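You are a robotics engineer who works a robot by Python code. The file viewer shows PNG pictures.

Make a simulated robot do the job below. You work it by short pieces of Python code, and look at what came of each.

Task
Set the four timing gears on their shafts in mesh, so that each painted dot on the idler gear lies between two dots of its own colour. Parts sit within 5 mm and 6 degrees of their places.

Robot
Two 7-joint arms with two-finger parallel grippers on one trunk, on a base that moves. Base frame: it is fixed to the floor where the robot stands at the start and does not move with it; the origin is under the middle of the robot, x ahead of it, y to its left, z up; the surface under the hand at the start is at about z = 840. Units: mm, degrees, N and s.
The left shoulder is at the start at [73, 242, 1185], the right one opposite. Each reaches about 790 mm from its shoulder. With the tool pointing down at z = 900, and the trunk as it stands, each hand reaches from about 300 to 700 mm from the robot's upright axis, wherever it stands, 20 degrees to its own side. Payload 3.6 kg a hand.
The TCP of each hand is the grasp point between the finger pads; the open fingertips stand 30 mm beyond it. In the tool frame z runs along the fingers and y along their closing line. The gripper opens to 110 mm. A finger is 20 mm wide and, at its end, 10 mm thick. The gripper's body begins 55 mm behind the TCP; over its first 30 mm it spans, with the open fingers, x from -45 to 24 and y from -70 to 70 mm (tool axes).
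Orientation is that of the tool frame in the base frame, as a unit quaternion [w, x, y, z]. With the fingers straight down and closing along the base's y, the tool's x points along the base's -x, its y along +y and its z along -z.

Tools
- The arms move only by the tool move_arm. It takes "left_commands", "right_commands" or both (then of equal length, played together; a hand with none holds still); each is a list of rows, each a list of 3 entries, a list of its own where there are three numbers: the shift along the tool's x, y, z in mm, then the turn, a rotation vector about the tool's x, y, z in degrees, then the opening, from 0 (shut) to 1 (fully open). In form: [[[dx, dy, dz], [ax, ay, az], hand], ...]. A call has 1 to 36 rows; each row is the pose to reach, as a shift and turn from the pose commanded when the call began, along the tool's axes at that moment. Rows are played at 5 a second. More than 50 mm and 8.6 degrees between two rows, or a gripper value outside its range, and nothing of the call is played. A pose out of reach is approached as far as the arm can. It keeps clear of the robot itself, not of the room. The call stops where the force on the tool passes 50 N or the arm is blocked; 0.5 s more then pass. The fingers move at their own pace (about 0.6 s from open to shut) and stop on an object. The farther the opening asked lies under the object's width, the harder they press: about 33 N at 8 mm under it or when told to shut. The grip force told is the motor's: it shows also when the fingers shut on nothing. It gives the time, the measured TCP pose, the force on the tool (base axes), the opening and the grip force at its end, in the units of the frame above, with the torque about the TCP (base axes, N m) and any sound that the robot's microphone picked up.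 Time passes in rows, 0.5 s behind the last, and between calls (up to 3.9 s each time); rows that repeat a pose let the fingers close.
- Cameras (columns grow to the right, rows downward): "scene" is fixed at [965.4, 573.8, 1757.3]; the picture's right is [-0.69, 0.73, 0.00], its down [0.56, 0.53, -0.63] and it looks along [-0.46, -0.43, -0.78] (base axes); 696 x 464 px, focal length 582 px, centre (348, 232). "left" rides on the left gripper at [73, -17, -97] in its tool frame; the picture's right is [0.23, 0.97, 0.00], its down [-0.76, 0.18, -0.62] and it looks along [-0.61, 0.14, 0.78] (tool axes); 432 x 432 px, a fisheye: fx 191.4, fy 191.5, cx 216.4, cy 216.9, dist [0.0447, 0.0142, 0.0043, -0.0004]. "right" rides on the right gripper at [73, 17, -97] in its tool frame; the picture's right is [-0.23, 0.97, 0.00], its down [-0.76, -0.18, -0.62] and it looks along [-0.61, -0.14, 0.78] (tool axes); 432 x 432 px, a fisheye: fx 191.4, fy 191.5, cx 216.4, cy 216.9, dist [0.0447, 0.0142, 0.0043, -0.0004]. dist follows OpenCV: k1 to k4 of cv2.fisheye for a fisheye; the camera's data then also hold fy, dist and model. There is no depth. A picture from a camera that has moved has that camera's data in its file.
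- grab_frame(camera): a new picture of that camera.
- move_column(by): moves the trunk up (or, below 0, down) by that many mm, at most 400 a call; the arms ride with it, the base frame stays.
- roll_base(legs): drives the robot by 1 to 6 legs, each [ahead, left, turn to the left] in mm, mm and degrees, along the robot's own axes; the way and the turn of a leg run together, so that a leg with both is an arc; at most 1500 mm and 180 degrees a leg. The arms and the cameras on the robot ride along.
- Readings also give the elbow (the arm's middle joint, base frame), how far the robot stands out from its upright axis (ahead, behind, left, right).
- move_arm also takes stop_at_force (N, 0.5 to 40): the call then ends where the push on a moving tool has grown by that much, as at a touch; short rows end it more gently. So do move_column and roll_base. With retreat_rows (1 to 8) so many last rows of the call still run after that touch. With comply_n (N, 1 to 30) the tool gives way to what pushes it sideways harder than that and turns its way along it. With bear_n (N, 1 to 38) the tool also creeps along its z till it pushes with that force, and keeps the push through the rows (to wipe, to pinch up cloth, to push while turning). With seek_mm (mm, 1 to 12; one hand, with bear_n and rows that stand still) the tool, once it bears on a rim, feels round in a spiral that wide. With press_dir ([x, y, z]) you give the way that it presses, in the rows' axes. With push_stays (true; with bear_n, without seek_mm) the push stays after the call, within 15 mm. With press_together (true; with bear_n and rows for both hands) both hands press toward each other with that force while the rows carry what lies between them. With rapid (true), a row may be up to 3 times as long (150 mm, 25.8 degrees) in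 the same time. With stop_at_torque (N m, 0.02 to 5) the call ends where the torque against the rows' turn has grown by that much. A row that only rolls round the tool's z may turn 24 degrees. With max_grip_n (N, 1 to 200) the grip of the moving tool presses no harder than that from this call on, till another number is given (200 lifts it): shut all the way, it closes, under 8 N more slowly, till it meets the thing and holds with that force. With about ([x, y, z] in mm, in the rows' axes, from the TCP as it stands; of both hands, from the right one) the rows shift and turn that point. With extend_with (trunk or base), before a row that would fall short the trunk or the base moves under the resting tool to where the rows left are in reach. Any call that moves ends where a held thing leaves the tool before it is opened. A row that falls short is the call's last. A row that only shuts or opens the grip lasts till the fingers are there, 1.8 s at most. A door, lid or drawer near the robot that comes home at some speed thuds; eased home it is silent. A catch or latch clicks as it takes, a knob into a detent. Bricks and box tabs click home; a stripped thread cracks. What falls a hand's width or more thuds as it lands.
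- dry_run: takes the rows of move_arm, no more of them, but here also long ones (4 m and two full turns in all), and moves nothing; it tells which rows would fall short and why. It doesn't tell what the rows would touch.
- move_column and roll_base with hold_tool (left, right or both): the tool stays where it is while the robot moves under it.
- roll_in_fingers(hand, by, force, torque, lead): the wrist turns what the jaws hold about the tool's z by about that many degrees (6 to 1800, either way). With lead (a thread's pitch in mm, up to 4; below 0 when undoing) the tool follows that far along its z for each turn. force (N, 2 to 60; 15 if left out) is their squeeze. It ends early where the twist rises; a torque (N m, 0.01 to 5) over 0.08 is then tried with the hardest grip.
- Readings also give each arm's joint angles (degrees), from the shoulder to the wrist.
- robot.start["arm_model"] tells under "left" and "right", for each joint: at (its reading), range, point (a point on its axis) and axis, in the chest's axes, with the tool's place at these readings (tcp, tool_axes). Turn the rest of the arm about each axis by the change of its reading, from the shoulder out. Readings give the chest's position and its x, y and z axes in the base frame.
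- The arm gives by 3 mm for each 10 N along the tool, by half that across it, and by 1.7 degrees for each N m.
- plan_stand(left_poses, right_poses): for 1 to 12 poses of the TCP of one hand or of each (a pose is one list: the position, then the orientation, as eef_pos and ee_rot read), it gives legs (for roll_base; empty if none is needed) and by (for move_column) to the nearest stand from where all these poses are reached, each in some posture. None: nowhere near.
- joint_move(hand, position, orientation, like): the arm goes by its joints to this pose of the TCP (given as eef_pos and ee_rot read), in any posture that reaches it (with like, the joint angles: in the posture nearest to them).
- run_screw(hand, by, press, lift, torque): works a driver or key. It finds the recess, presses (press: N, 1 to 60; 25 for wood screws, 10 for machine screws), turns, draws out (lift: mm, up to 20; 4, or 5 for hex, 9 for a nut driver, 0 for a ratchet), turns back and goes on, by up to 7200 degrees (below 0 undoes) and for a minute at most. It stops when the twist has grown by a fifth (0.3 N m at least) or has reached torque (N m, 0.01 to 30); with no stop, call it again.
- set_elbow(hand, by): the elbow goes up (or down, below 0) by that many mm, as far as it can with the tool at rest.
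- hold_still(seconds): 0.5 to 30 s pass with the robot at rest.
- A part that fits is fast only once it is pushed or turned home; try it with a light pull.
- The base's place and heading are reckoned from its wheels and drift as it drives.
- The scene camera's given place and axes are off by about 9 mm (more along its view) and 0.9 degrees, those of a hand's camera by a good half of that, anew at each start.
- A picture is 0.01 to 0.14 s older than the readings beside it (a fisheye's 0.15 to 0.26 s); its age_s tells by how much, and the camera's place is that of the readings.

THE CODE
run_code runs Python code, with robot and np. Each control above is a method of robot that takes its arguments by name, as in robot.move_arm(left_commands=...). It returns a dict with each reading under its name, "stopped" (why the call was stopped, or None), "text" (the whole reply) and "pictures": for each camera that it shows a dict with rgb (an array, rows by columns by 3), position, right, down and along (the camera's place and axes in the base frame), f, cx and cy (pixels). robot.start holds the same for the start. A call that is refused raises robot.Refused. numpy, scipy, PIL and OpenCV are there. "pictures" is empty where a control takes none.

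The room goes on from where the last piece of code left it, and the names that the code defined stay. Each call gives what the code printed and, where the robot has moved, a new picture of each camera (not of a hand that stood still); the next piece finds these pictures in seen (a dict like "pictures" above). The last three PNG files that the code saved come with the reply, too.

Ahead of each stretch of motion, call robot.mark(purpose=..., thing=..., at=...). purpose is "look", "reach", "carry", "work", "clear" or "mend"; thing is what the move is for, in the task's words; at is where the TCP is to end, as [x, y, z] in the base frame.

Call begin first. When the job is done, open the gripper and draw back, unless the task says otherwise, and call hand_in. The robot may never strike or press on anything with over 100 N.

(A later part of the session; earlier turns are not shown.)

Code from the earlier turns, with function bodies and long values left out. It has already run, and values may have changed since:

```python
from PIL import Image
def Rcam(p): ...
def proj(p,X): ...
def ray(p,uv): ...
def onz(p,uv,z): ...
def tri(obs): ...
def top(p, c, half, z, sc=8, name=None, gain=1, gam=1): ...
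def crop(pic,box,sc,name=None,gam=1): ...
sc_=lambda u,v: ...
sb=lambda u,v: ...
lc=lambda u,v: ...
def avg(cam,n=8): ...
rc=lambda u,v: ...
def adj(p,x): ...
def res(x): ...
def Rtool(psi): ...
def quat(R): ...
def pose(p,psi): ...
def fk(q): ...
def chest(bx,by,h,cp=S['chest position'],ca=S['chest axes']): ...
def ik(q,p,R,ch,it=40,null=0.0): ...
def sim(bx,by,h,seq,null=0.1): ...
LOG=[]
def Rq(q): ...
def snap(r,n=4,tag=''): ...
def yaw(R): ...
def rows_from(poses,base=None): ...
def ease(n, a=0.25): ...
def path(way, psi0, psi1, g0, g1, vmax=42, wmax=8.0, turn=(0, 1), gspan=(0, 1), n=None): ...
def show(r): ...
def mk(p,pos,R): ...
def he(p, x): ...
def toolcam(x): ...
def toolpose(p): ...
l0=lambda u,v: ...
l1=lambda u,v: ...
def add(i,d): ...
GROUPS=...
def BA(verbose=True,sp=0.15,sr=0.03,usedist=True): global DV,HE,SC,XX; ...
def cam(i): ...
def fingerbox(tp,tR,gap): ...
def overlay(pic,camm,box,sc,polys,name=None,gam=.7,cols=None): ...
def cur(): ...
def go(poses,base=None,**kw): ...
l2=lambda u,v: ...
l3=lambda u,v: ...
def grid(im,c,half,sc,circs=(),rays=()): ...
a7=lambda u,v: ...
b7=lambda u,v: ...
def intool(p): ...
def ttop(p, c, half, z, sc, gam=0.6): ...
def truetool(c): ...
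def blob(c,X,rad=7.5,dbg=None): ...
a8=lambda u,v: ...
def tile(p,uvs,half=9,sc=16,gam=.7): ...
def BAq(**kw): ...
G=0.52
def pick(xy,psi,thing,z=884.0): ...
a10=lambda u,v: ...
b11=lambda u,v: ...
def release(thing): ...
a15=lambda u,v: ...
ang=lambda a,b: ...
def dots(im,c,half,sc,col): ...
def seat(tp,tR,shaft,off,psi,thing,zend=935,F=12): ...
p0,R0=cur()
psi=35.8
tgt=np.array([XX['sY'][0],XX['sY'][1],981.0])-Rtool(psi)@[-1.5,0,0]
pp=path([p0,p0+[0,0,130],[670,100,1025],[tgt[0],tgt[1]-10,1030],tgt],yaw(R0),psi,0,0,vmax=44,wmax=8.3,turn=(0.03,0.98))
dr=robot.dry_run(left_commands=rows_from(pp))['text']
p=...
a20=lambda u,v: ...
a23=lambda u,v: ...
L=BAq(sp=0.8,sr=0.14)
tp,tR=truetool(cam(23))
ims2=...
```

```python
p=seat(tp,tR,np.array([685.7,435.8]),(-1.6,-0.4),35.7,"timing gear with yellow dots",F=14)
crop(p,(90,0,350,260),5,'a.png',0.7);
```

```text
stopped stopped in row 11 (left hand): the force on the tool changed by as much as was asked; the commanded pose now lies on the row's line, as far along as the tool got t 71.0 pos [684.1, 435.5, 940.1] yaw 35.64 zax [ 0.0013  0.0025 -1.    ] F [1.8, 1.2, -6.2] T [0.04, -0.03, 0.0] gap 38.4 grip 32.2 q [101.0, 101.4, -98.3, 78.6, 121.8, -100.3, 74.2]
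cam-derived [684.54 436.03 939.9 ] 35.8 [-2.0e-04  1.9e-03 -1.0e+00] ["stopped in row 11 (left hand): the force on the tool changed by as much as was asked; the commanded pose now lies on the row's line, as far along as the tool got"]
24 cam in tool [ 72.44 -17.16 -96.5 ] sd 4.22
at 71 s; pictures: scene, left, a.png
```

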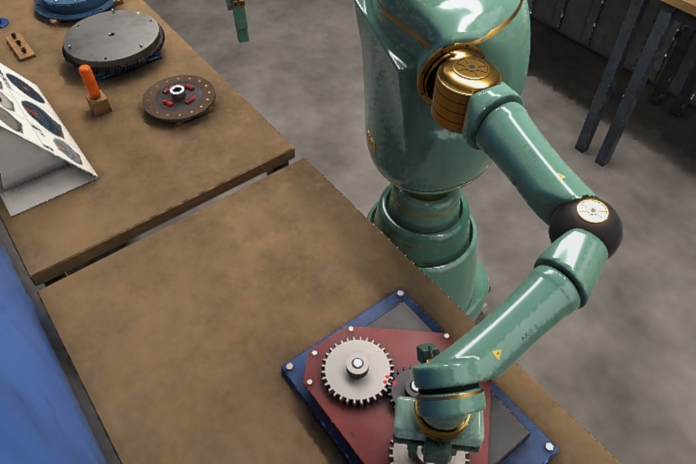

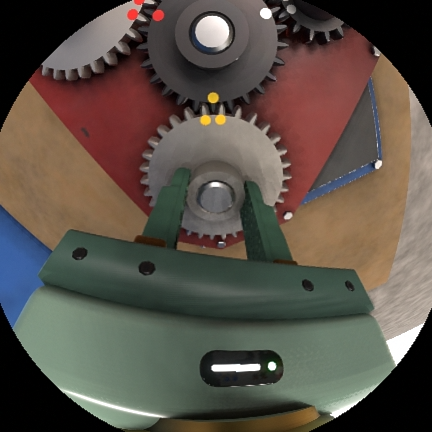

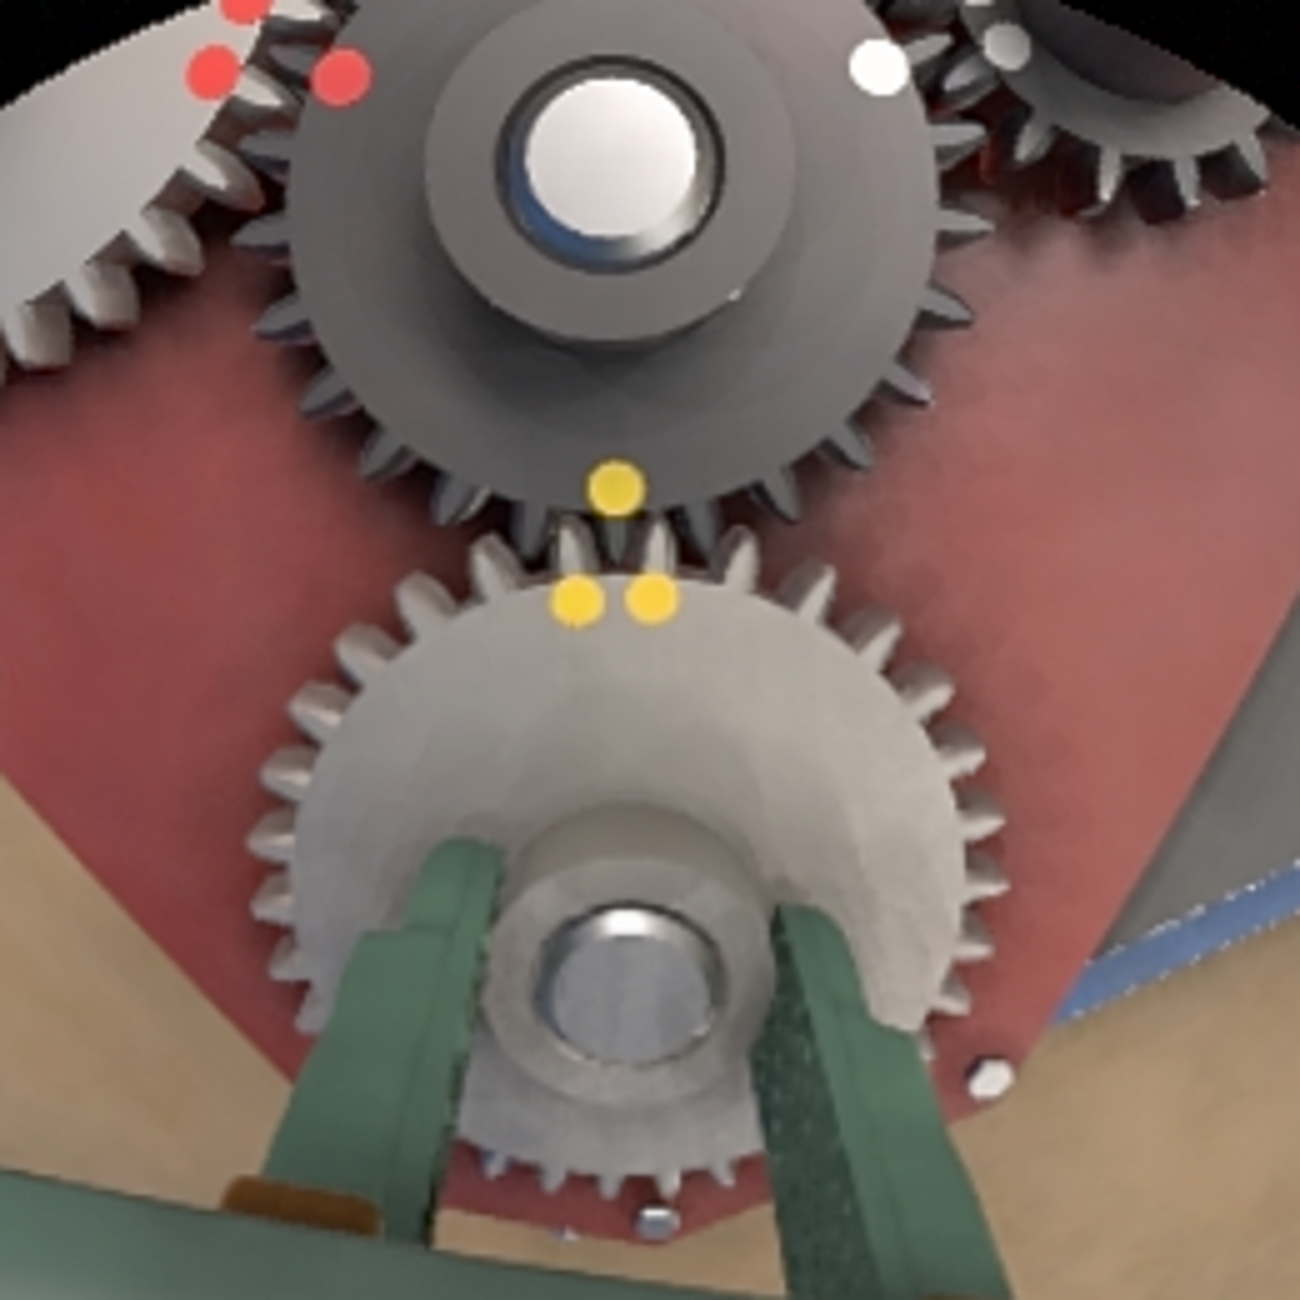

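```python
p0,R0=cur()
tgt=np.array([635,395,1080.0])
robot.mark(purpose="clear",thing="timing gear with yellow dots",at=tgt.tolist())
pp=[(p0,R0,G),(p0,R0,G)]+[(a,R0,(G if a[2]<p0[2]+30 else 1.0)) for a,b,g in path([p0,p0+[0,0,90],tgt],yaw(R0),yaw(R0),G,G,vmax=32)]
r=go(pp)
p=snap(r,8,'final')
crop(p,(90,30,350,270),5,'a.png',0.7)
c=XX['sI']+[10,0,0]
Image.fromarray(top(he(p,HE),c,155,906.2,4,gam=.7)).save('b.png')
sf=avg('scene',6)
crop(sf,(300,320,500,464),6,'c.png',0.7);
```

```text
stopped None t 73.6 pos [633.8, 394.2, 1081.3] yaw 35.64 zax [-0.0037  0.0051 -1.    ] F [-0.5, 0.4, -0.5] T [-0.02, 0.03, 0.03] gap 110.2 grip 0.1 q [95.9, 107.1, -69.2, 95.1, 144.8, -137.6, 106.8]
cam-derived [ 634.82  395.05 1080.55] 35.74 [-0.0061  0.0026 -1.    ] []
25 cam in tool [ 71.62 -17.08 -96.11] sd 4.23
at 74 s; pictures: scene, left, a.png, b.png, c.png
```

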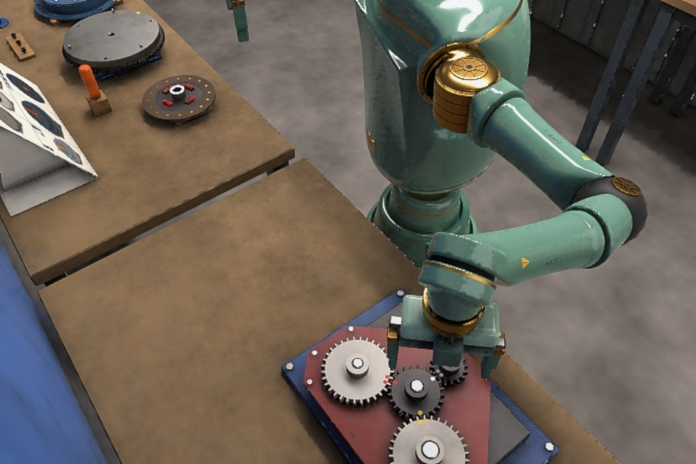

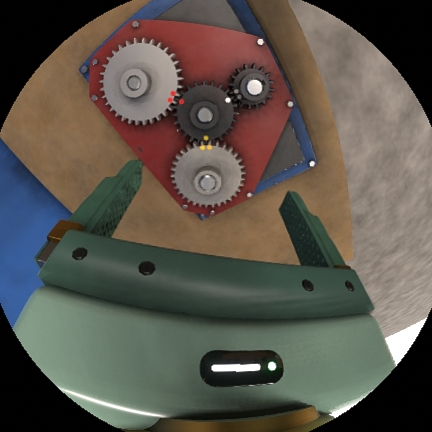

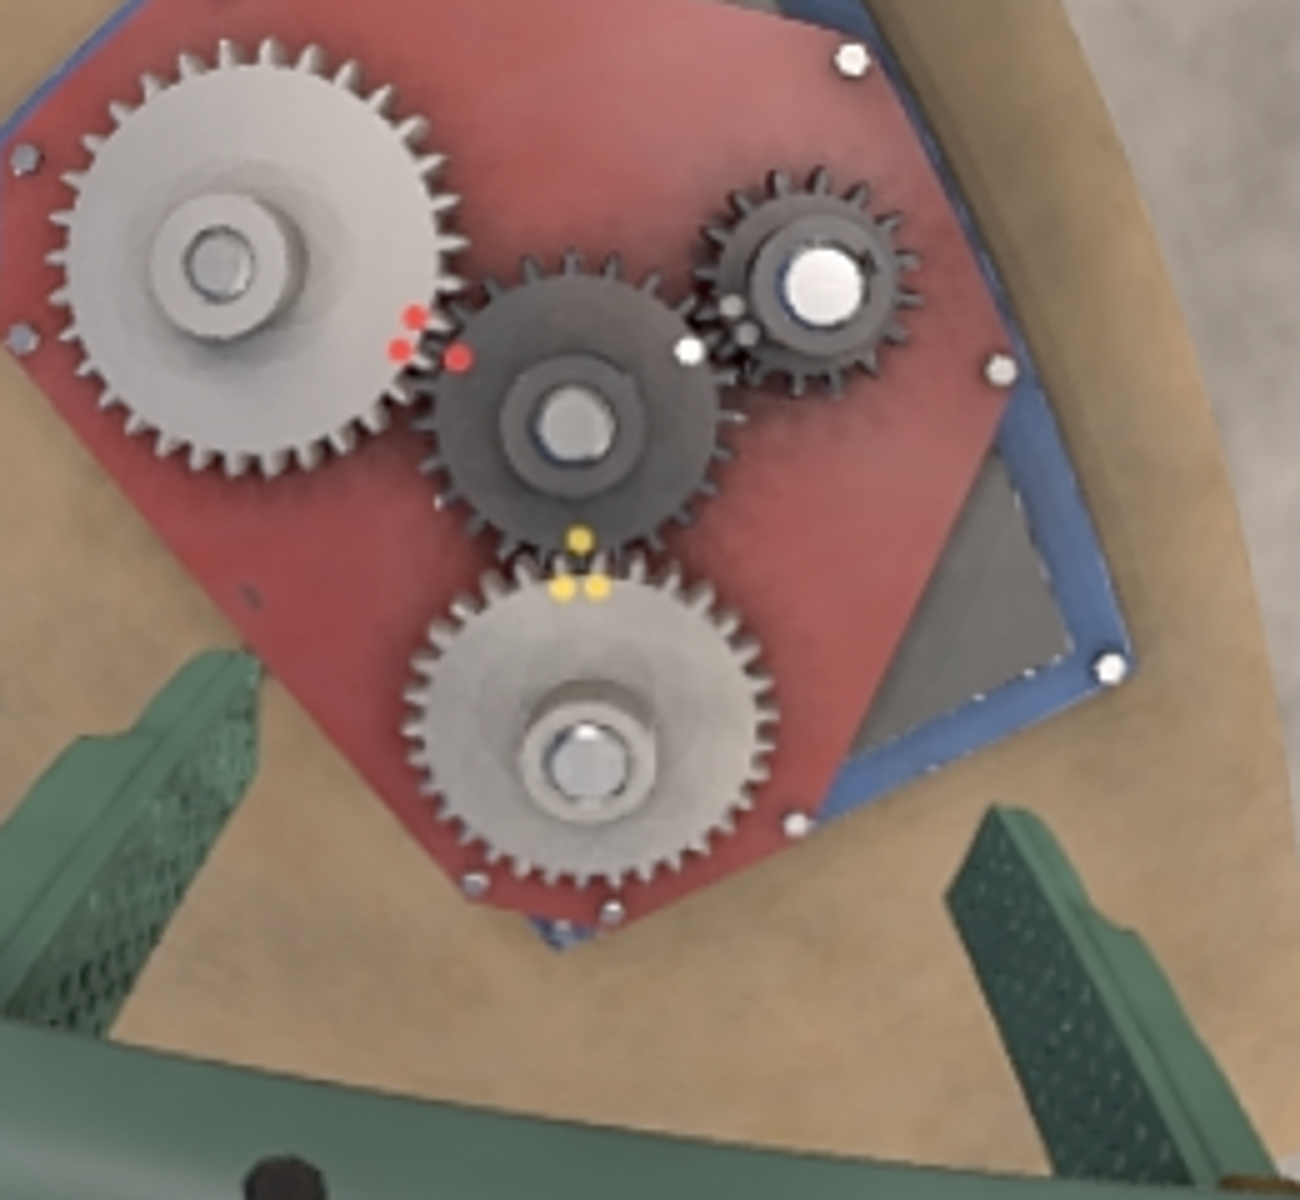

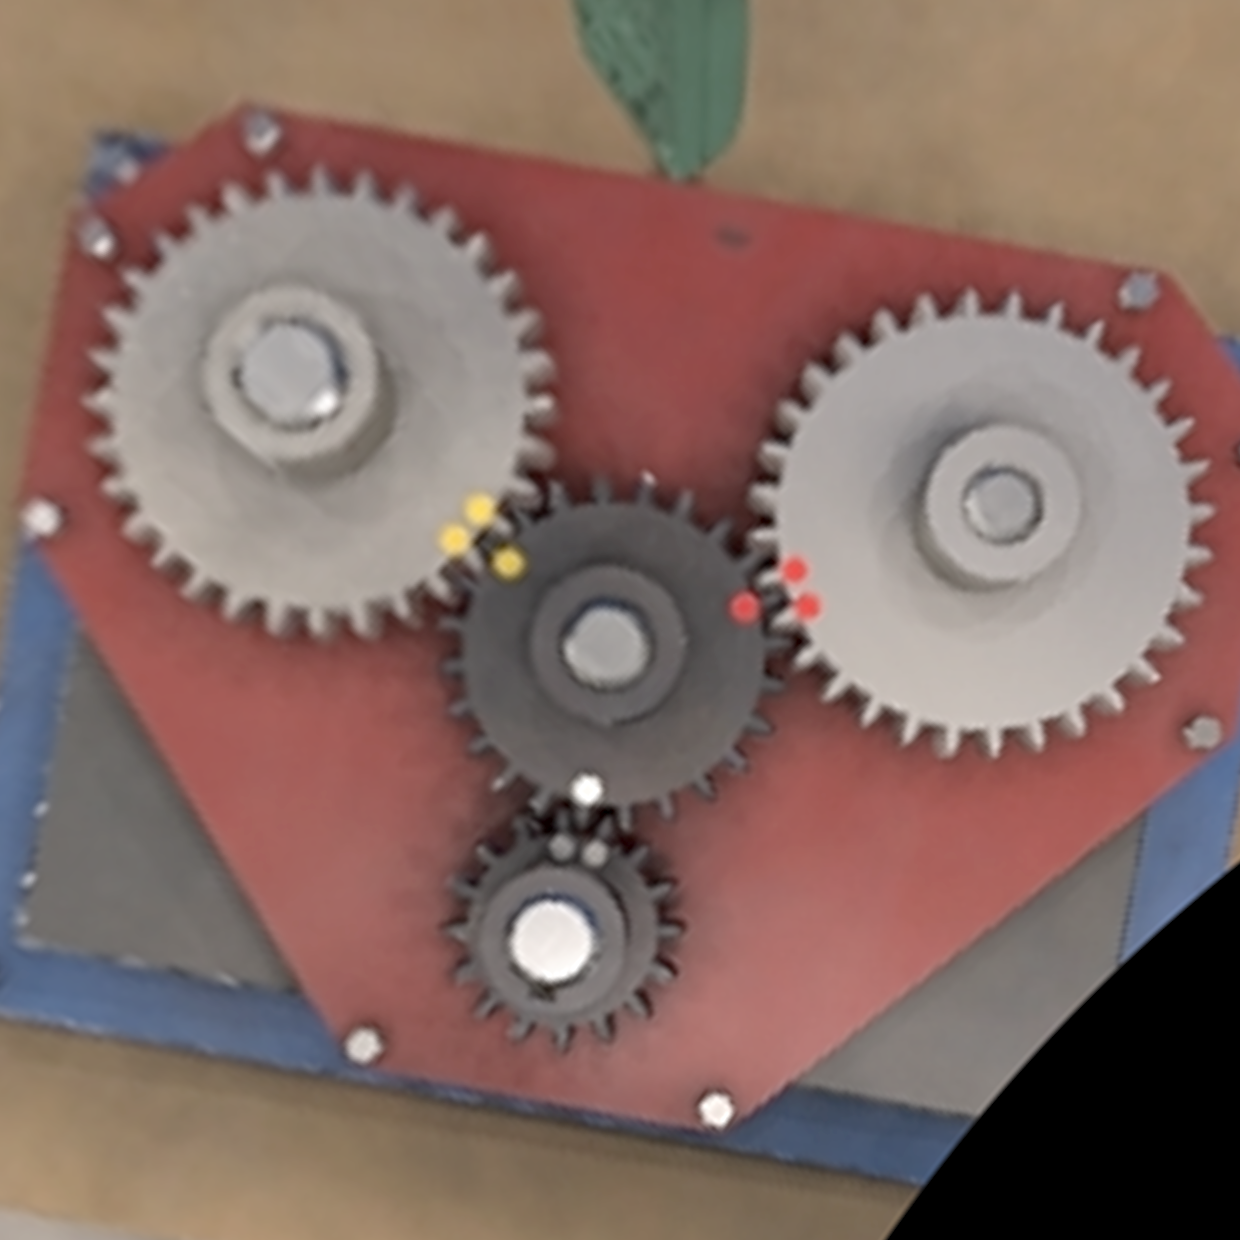

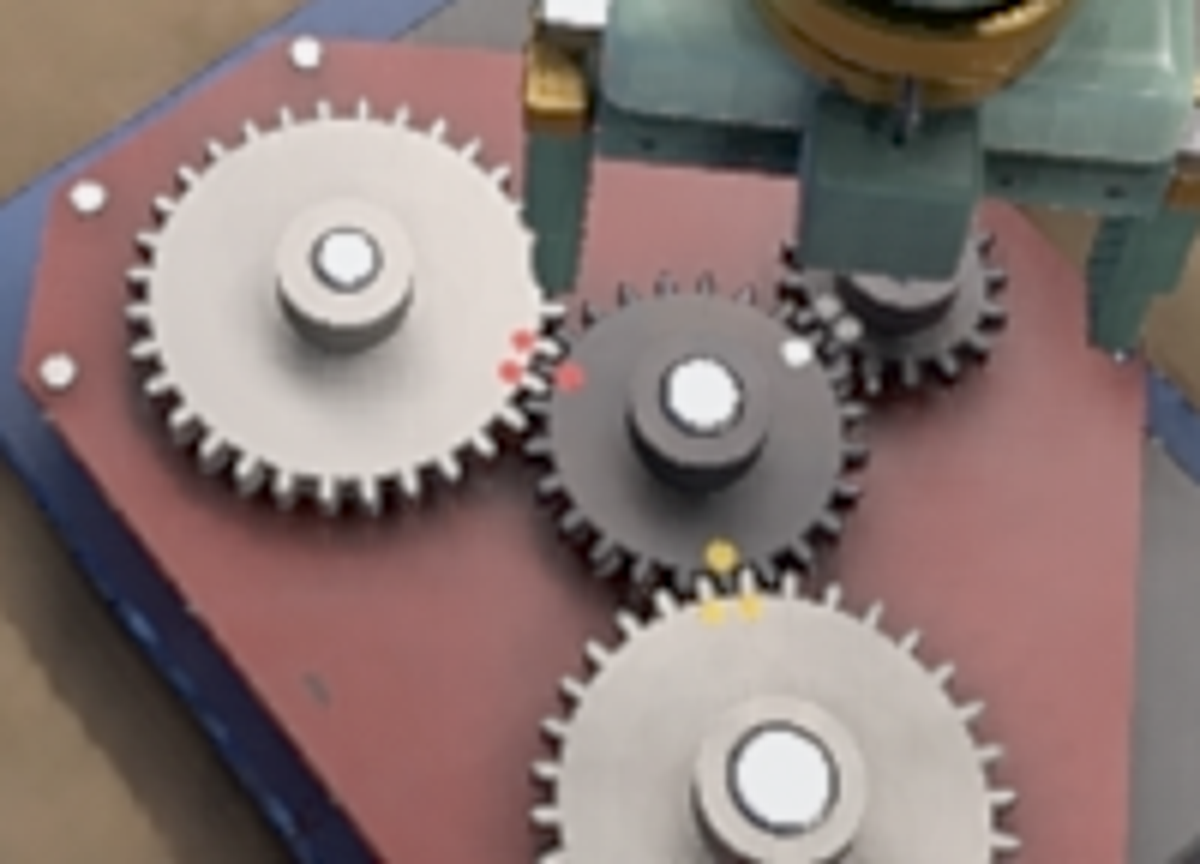

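Request:
hand_in()

```text
Handed in.
```

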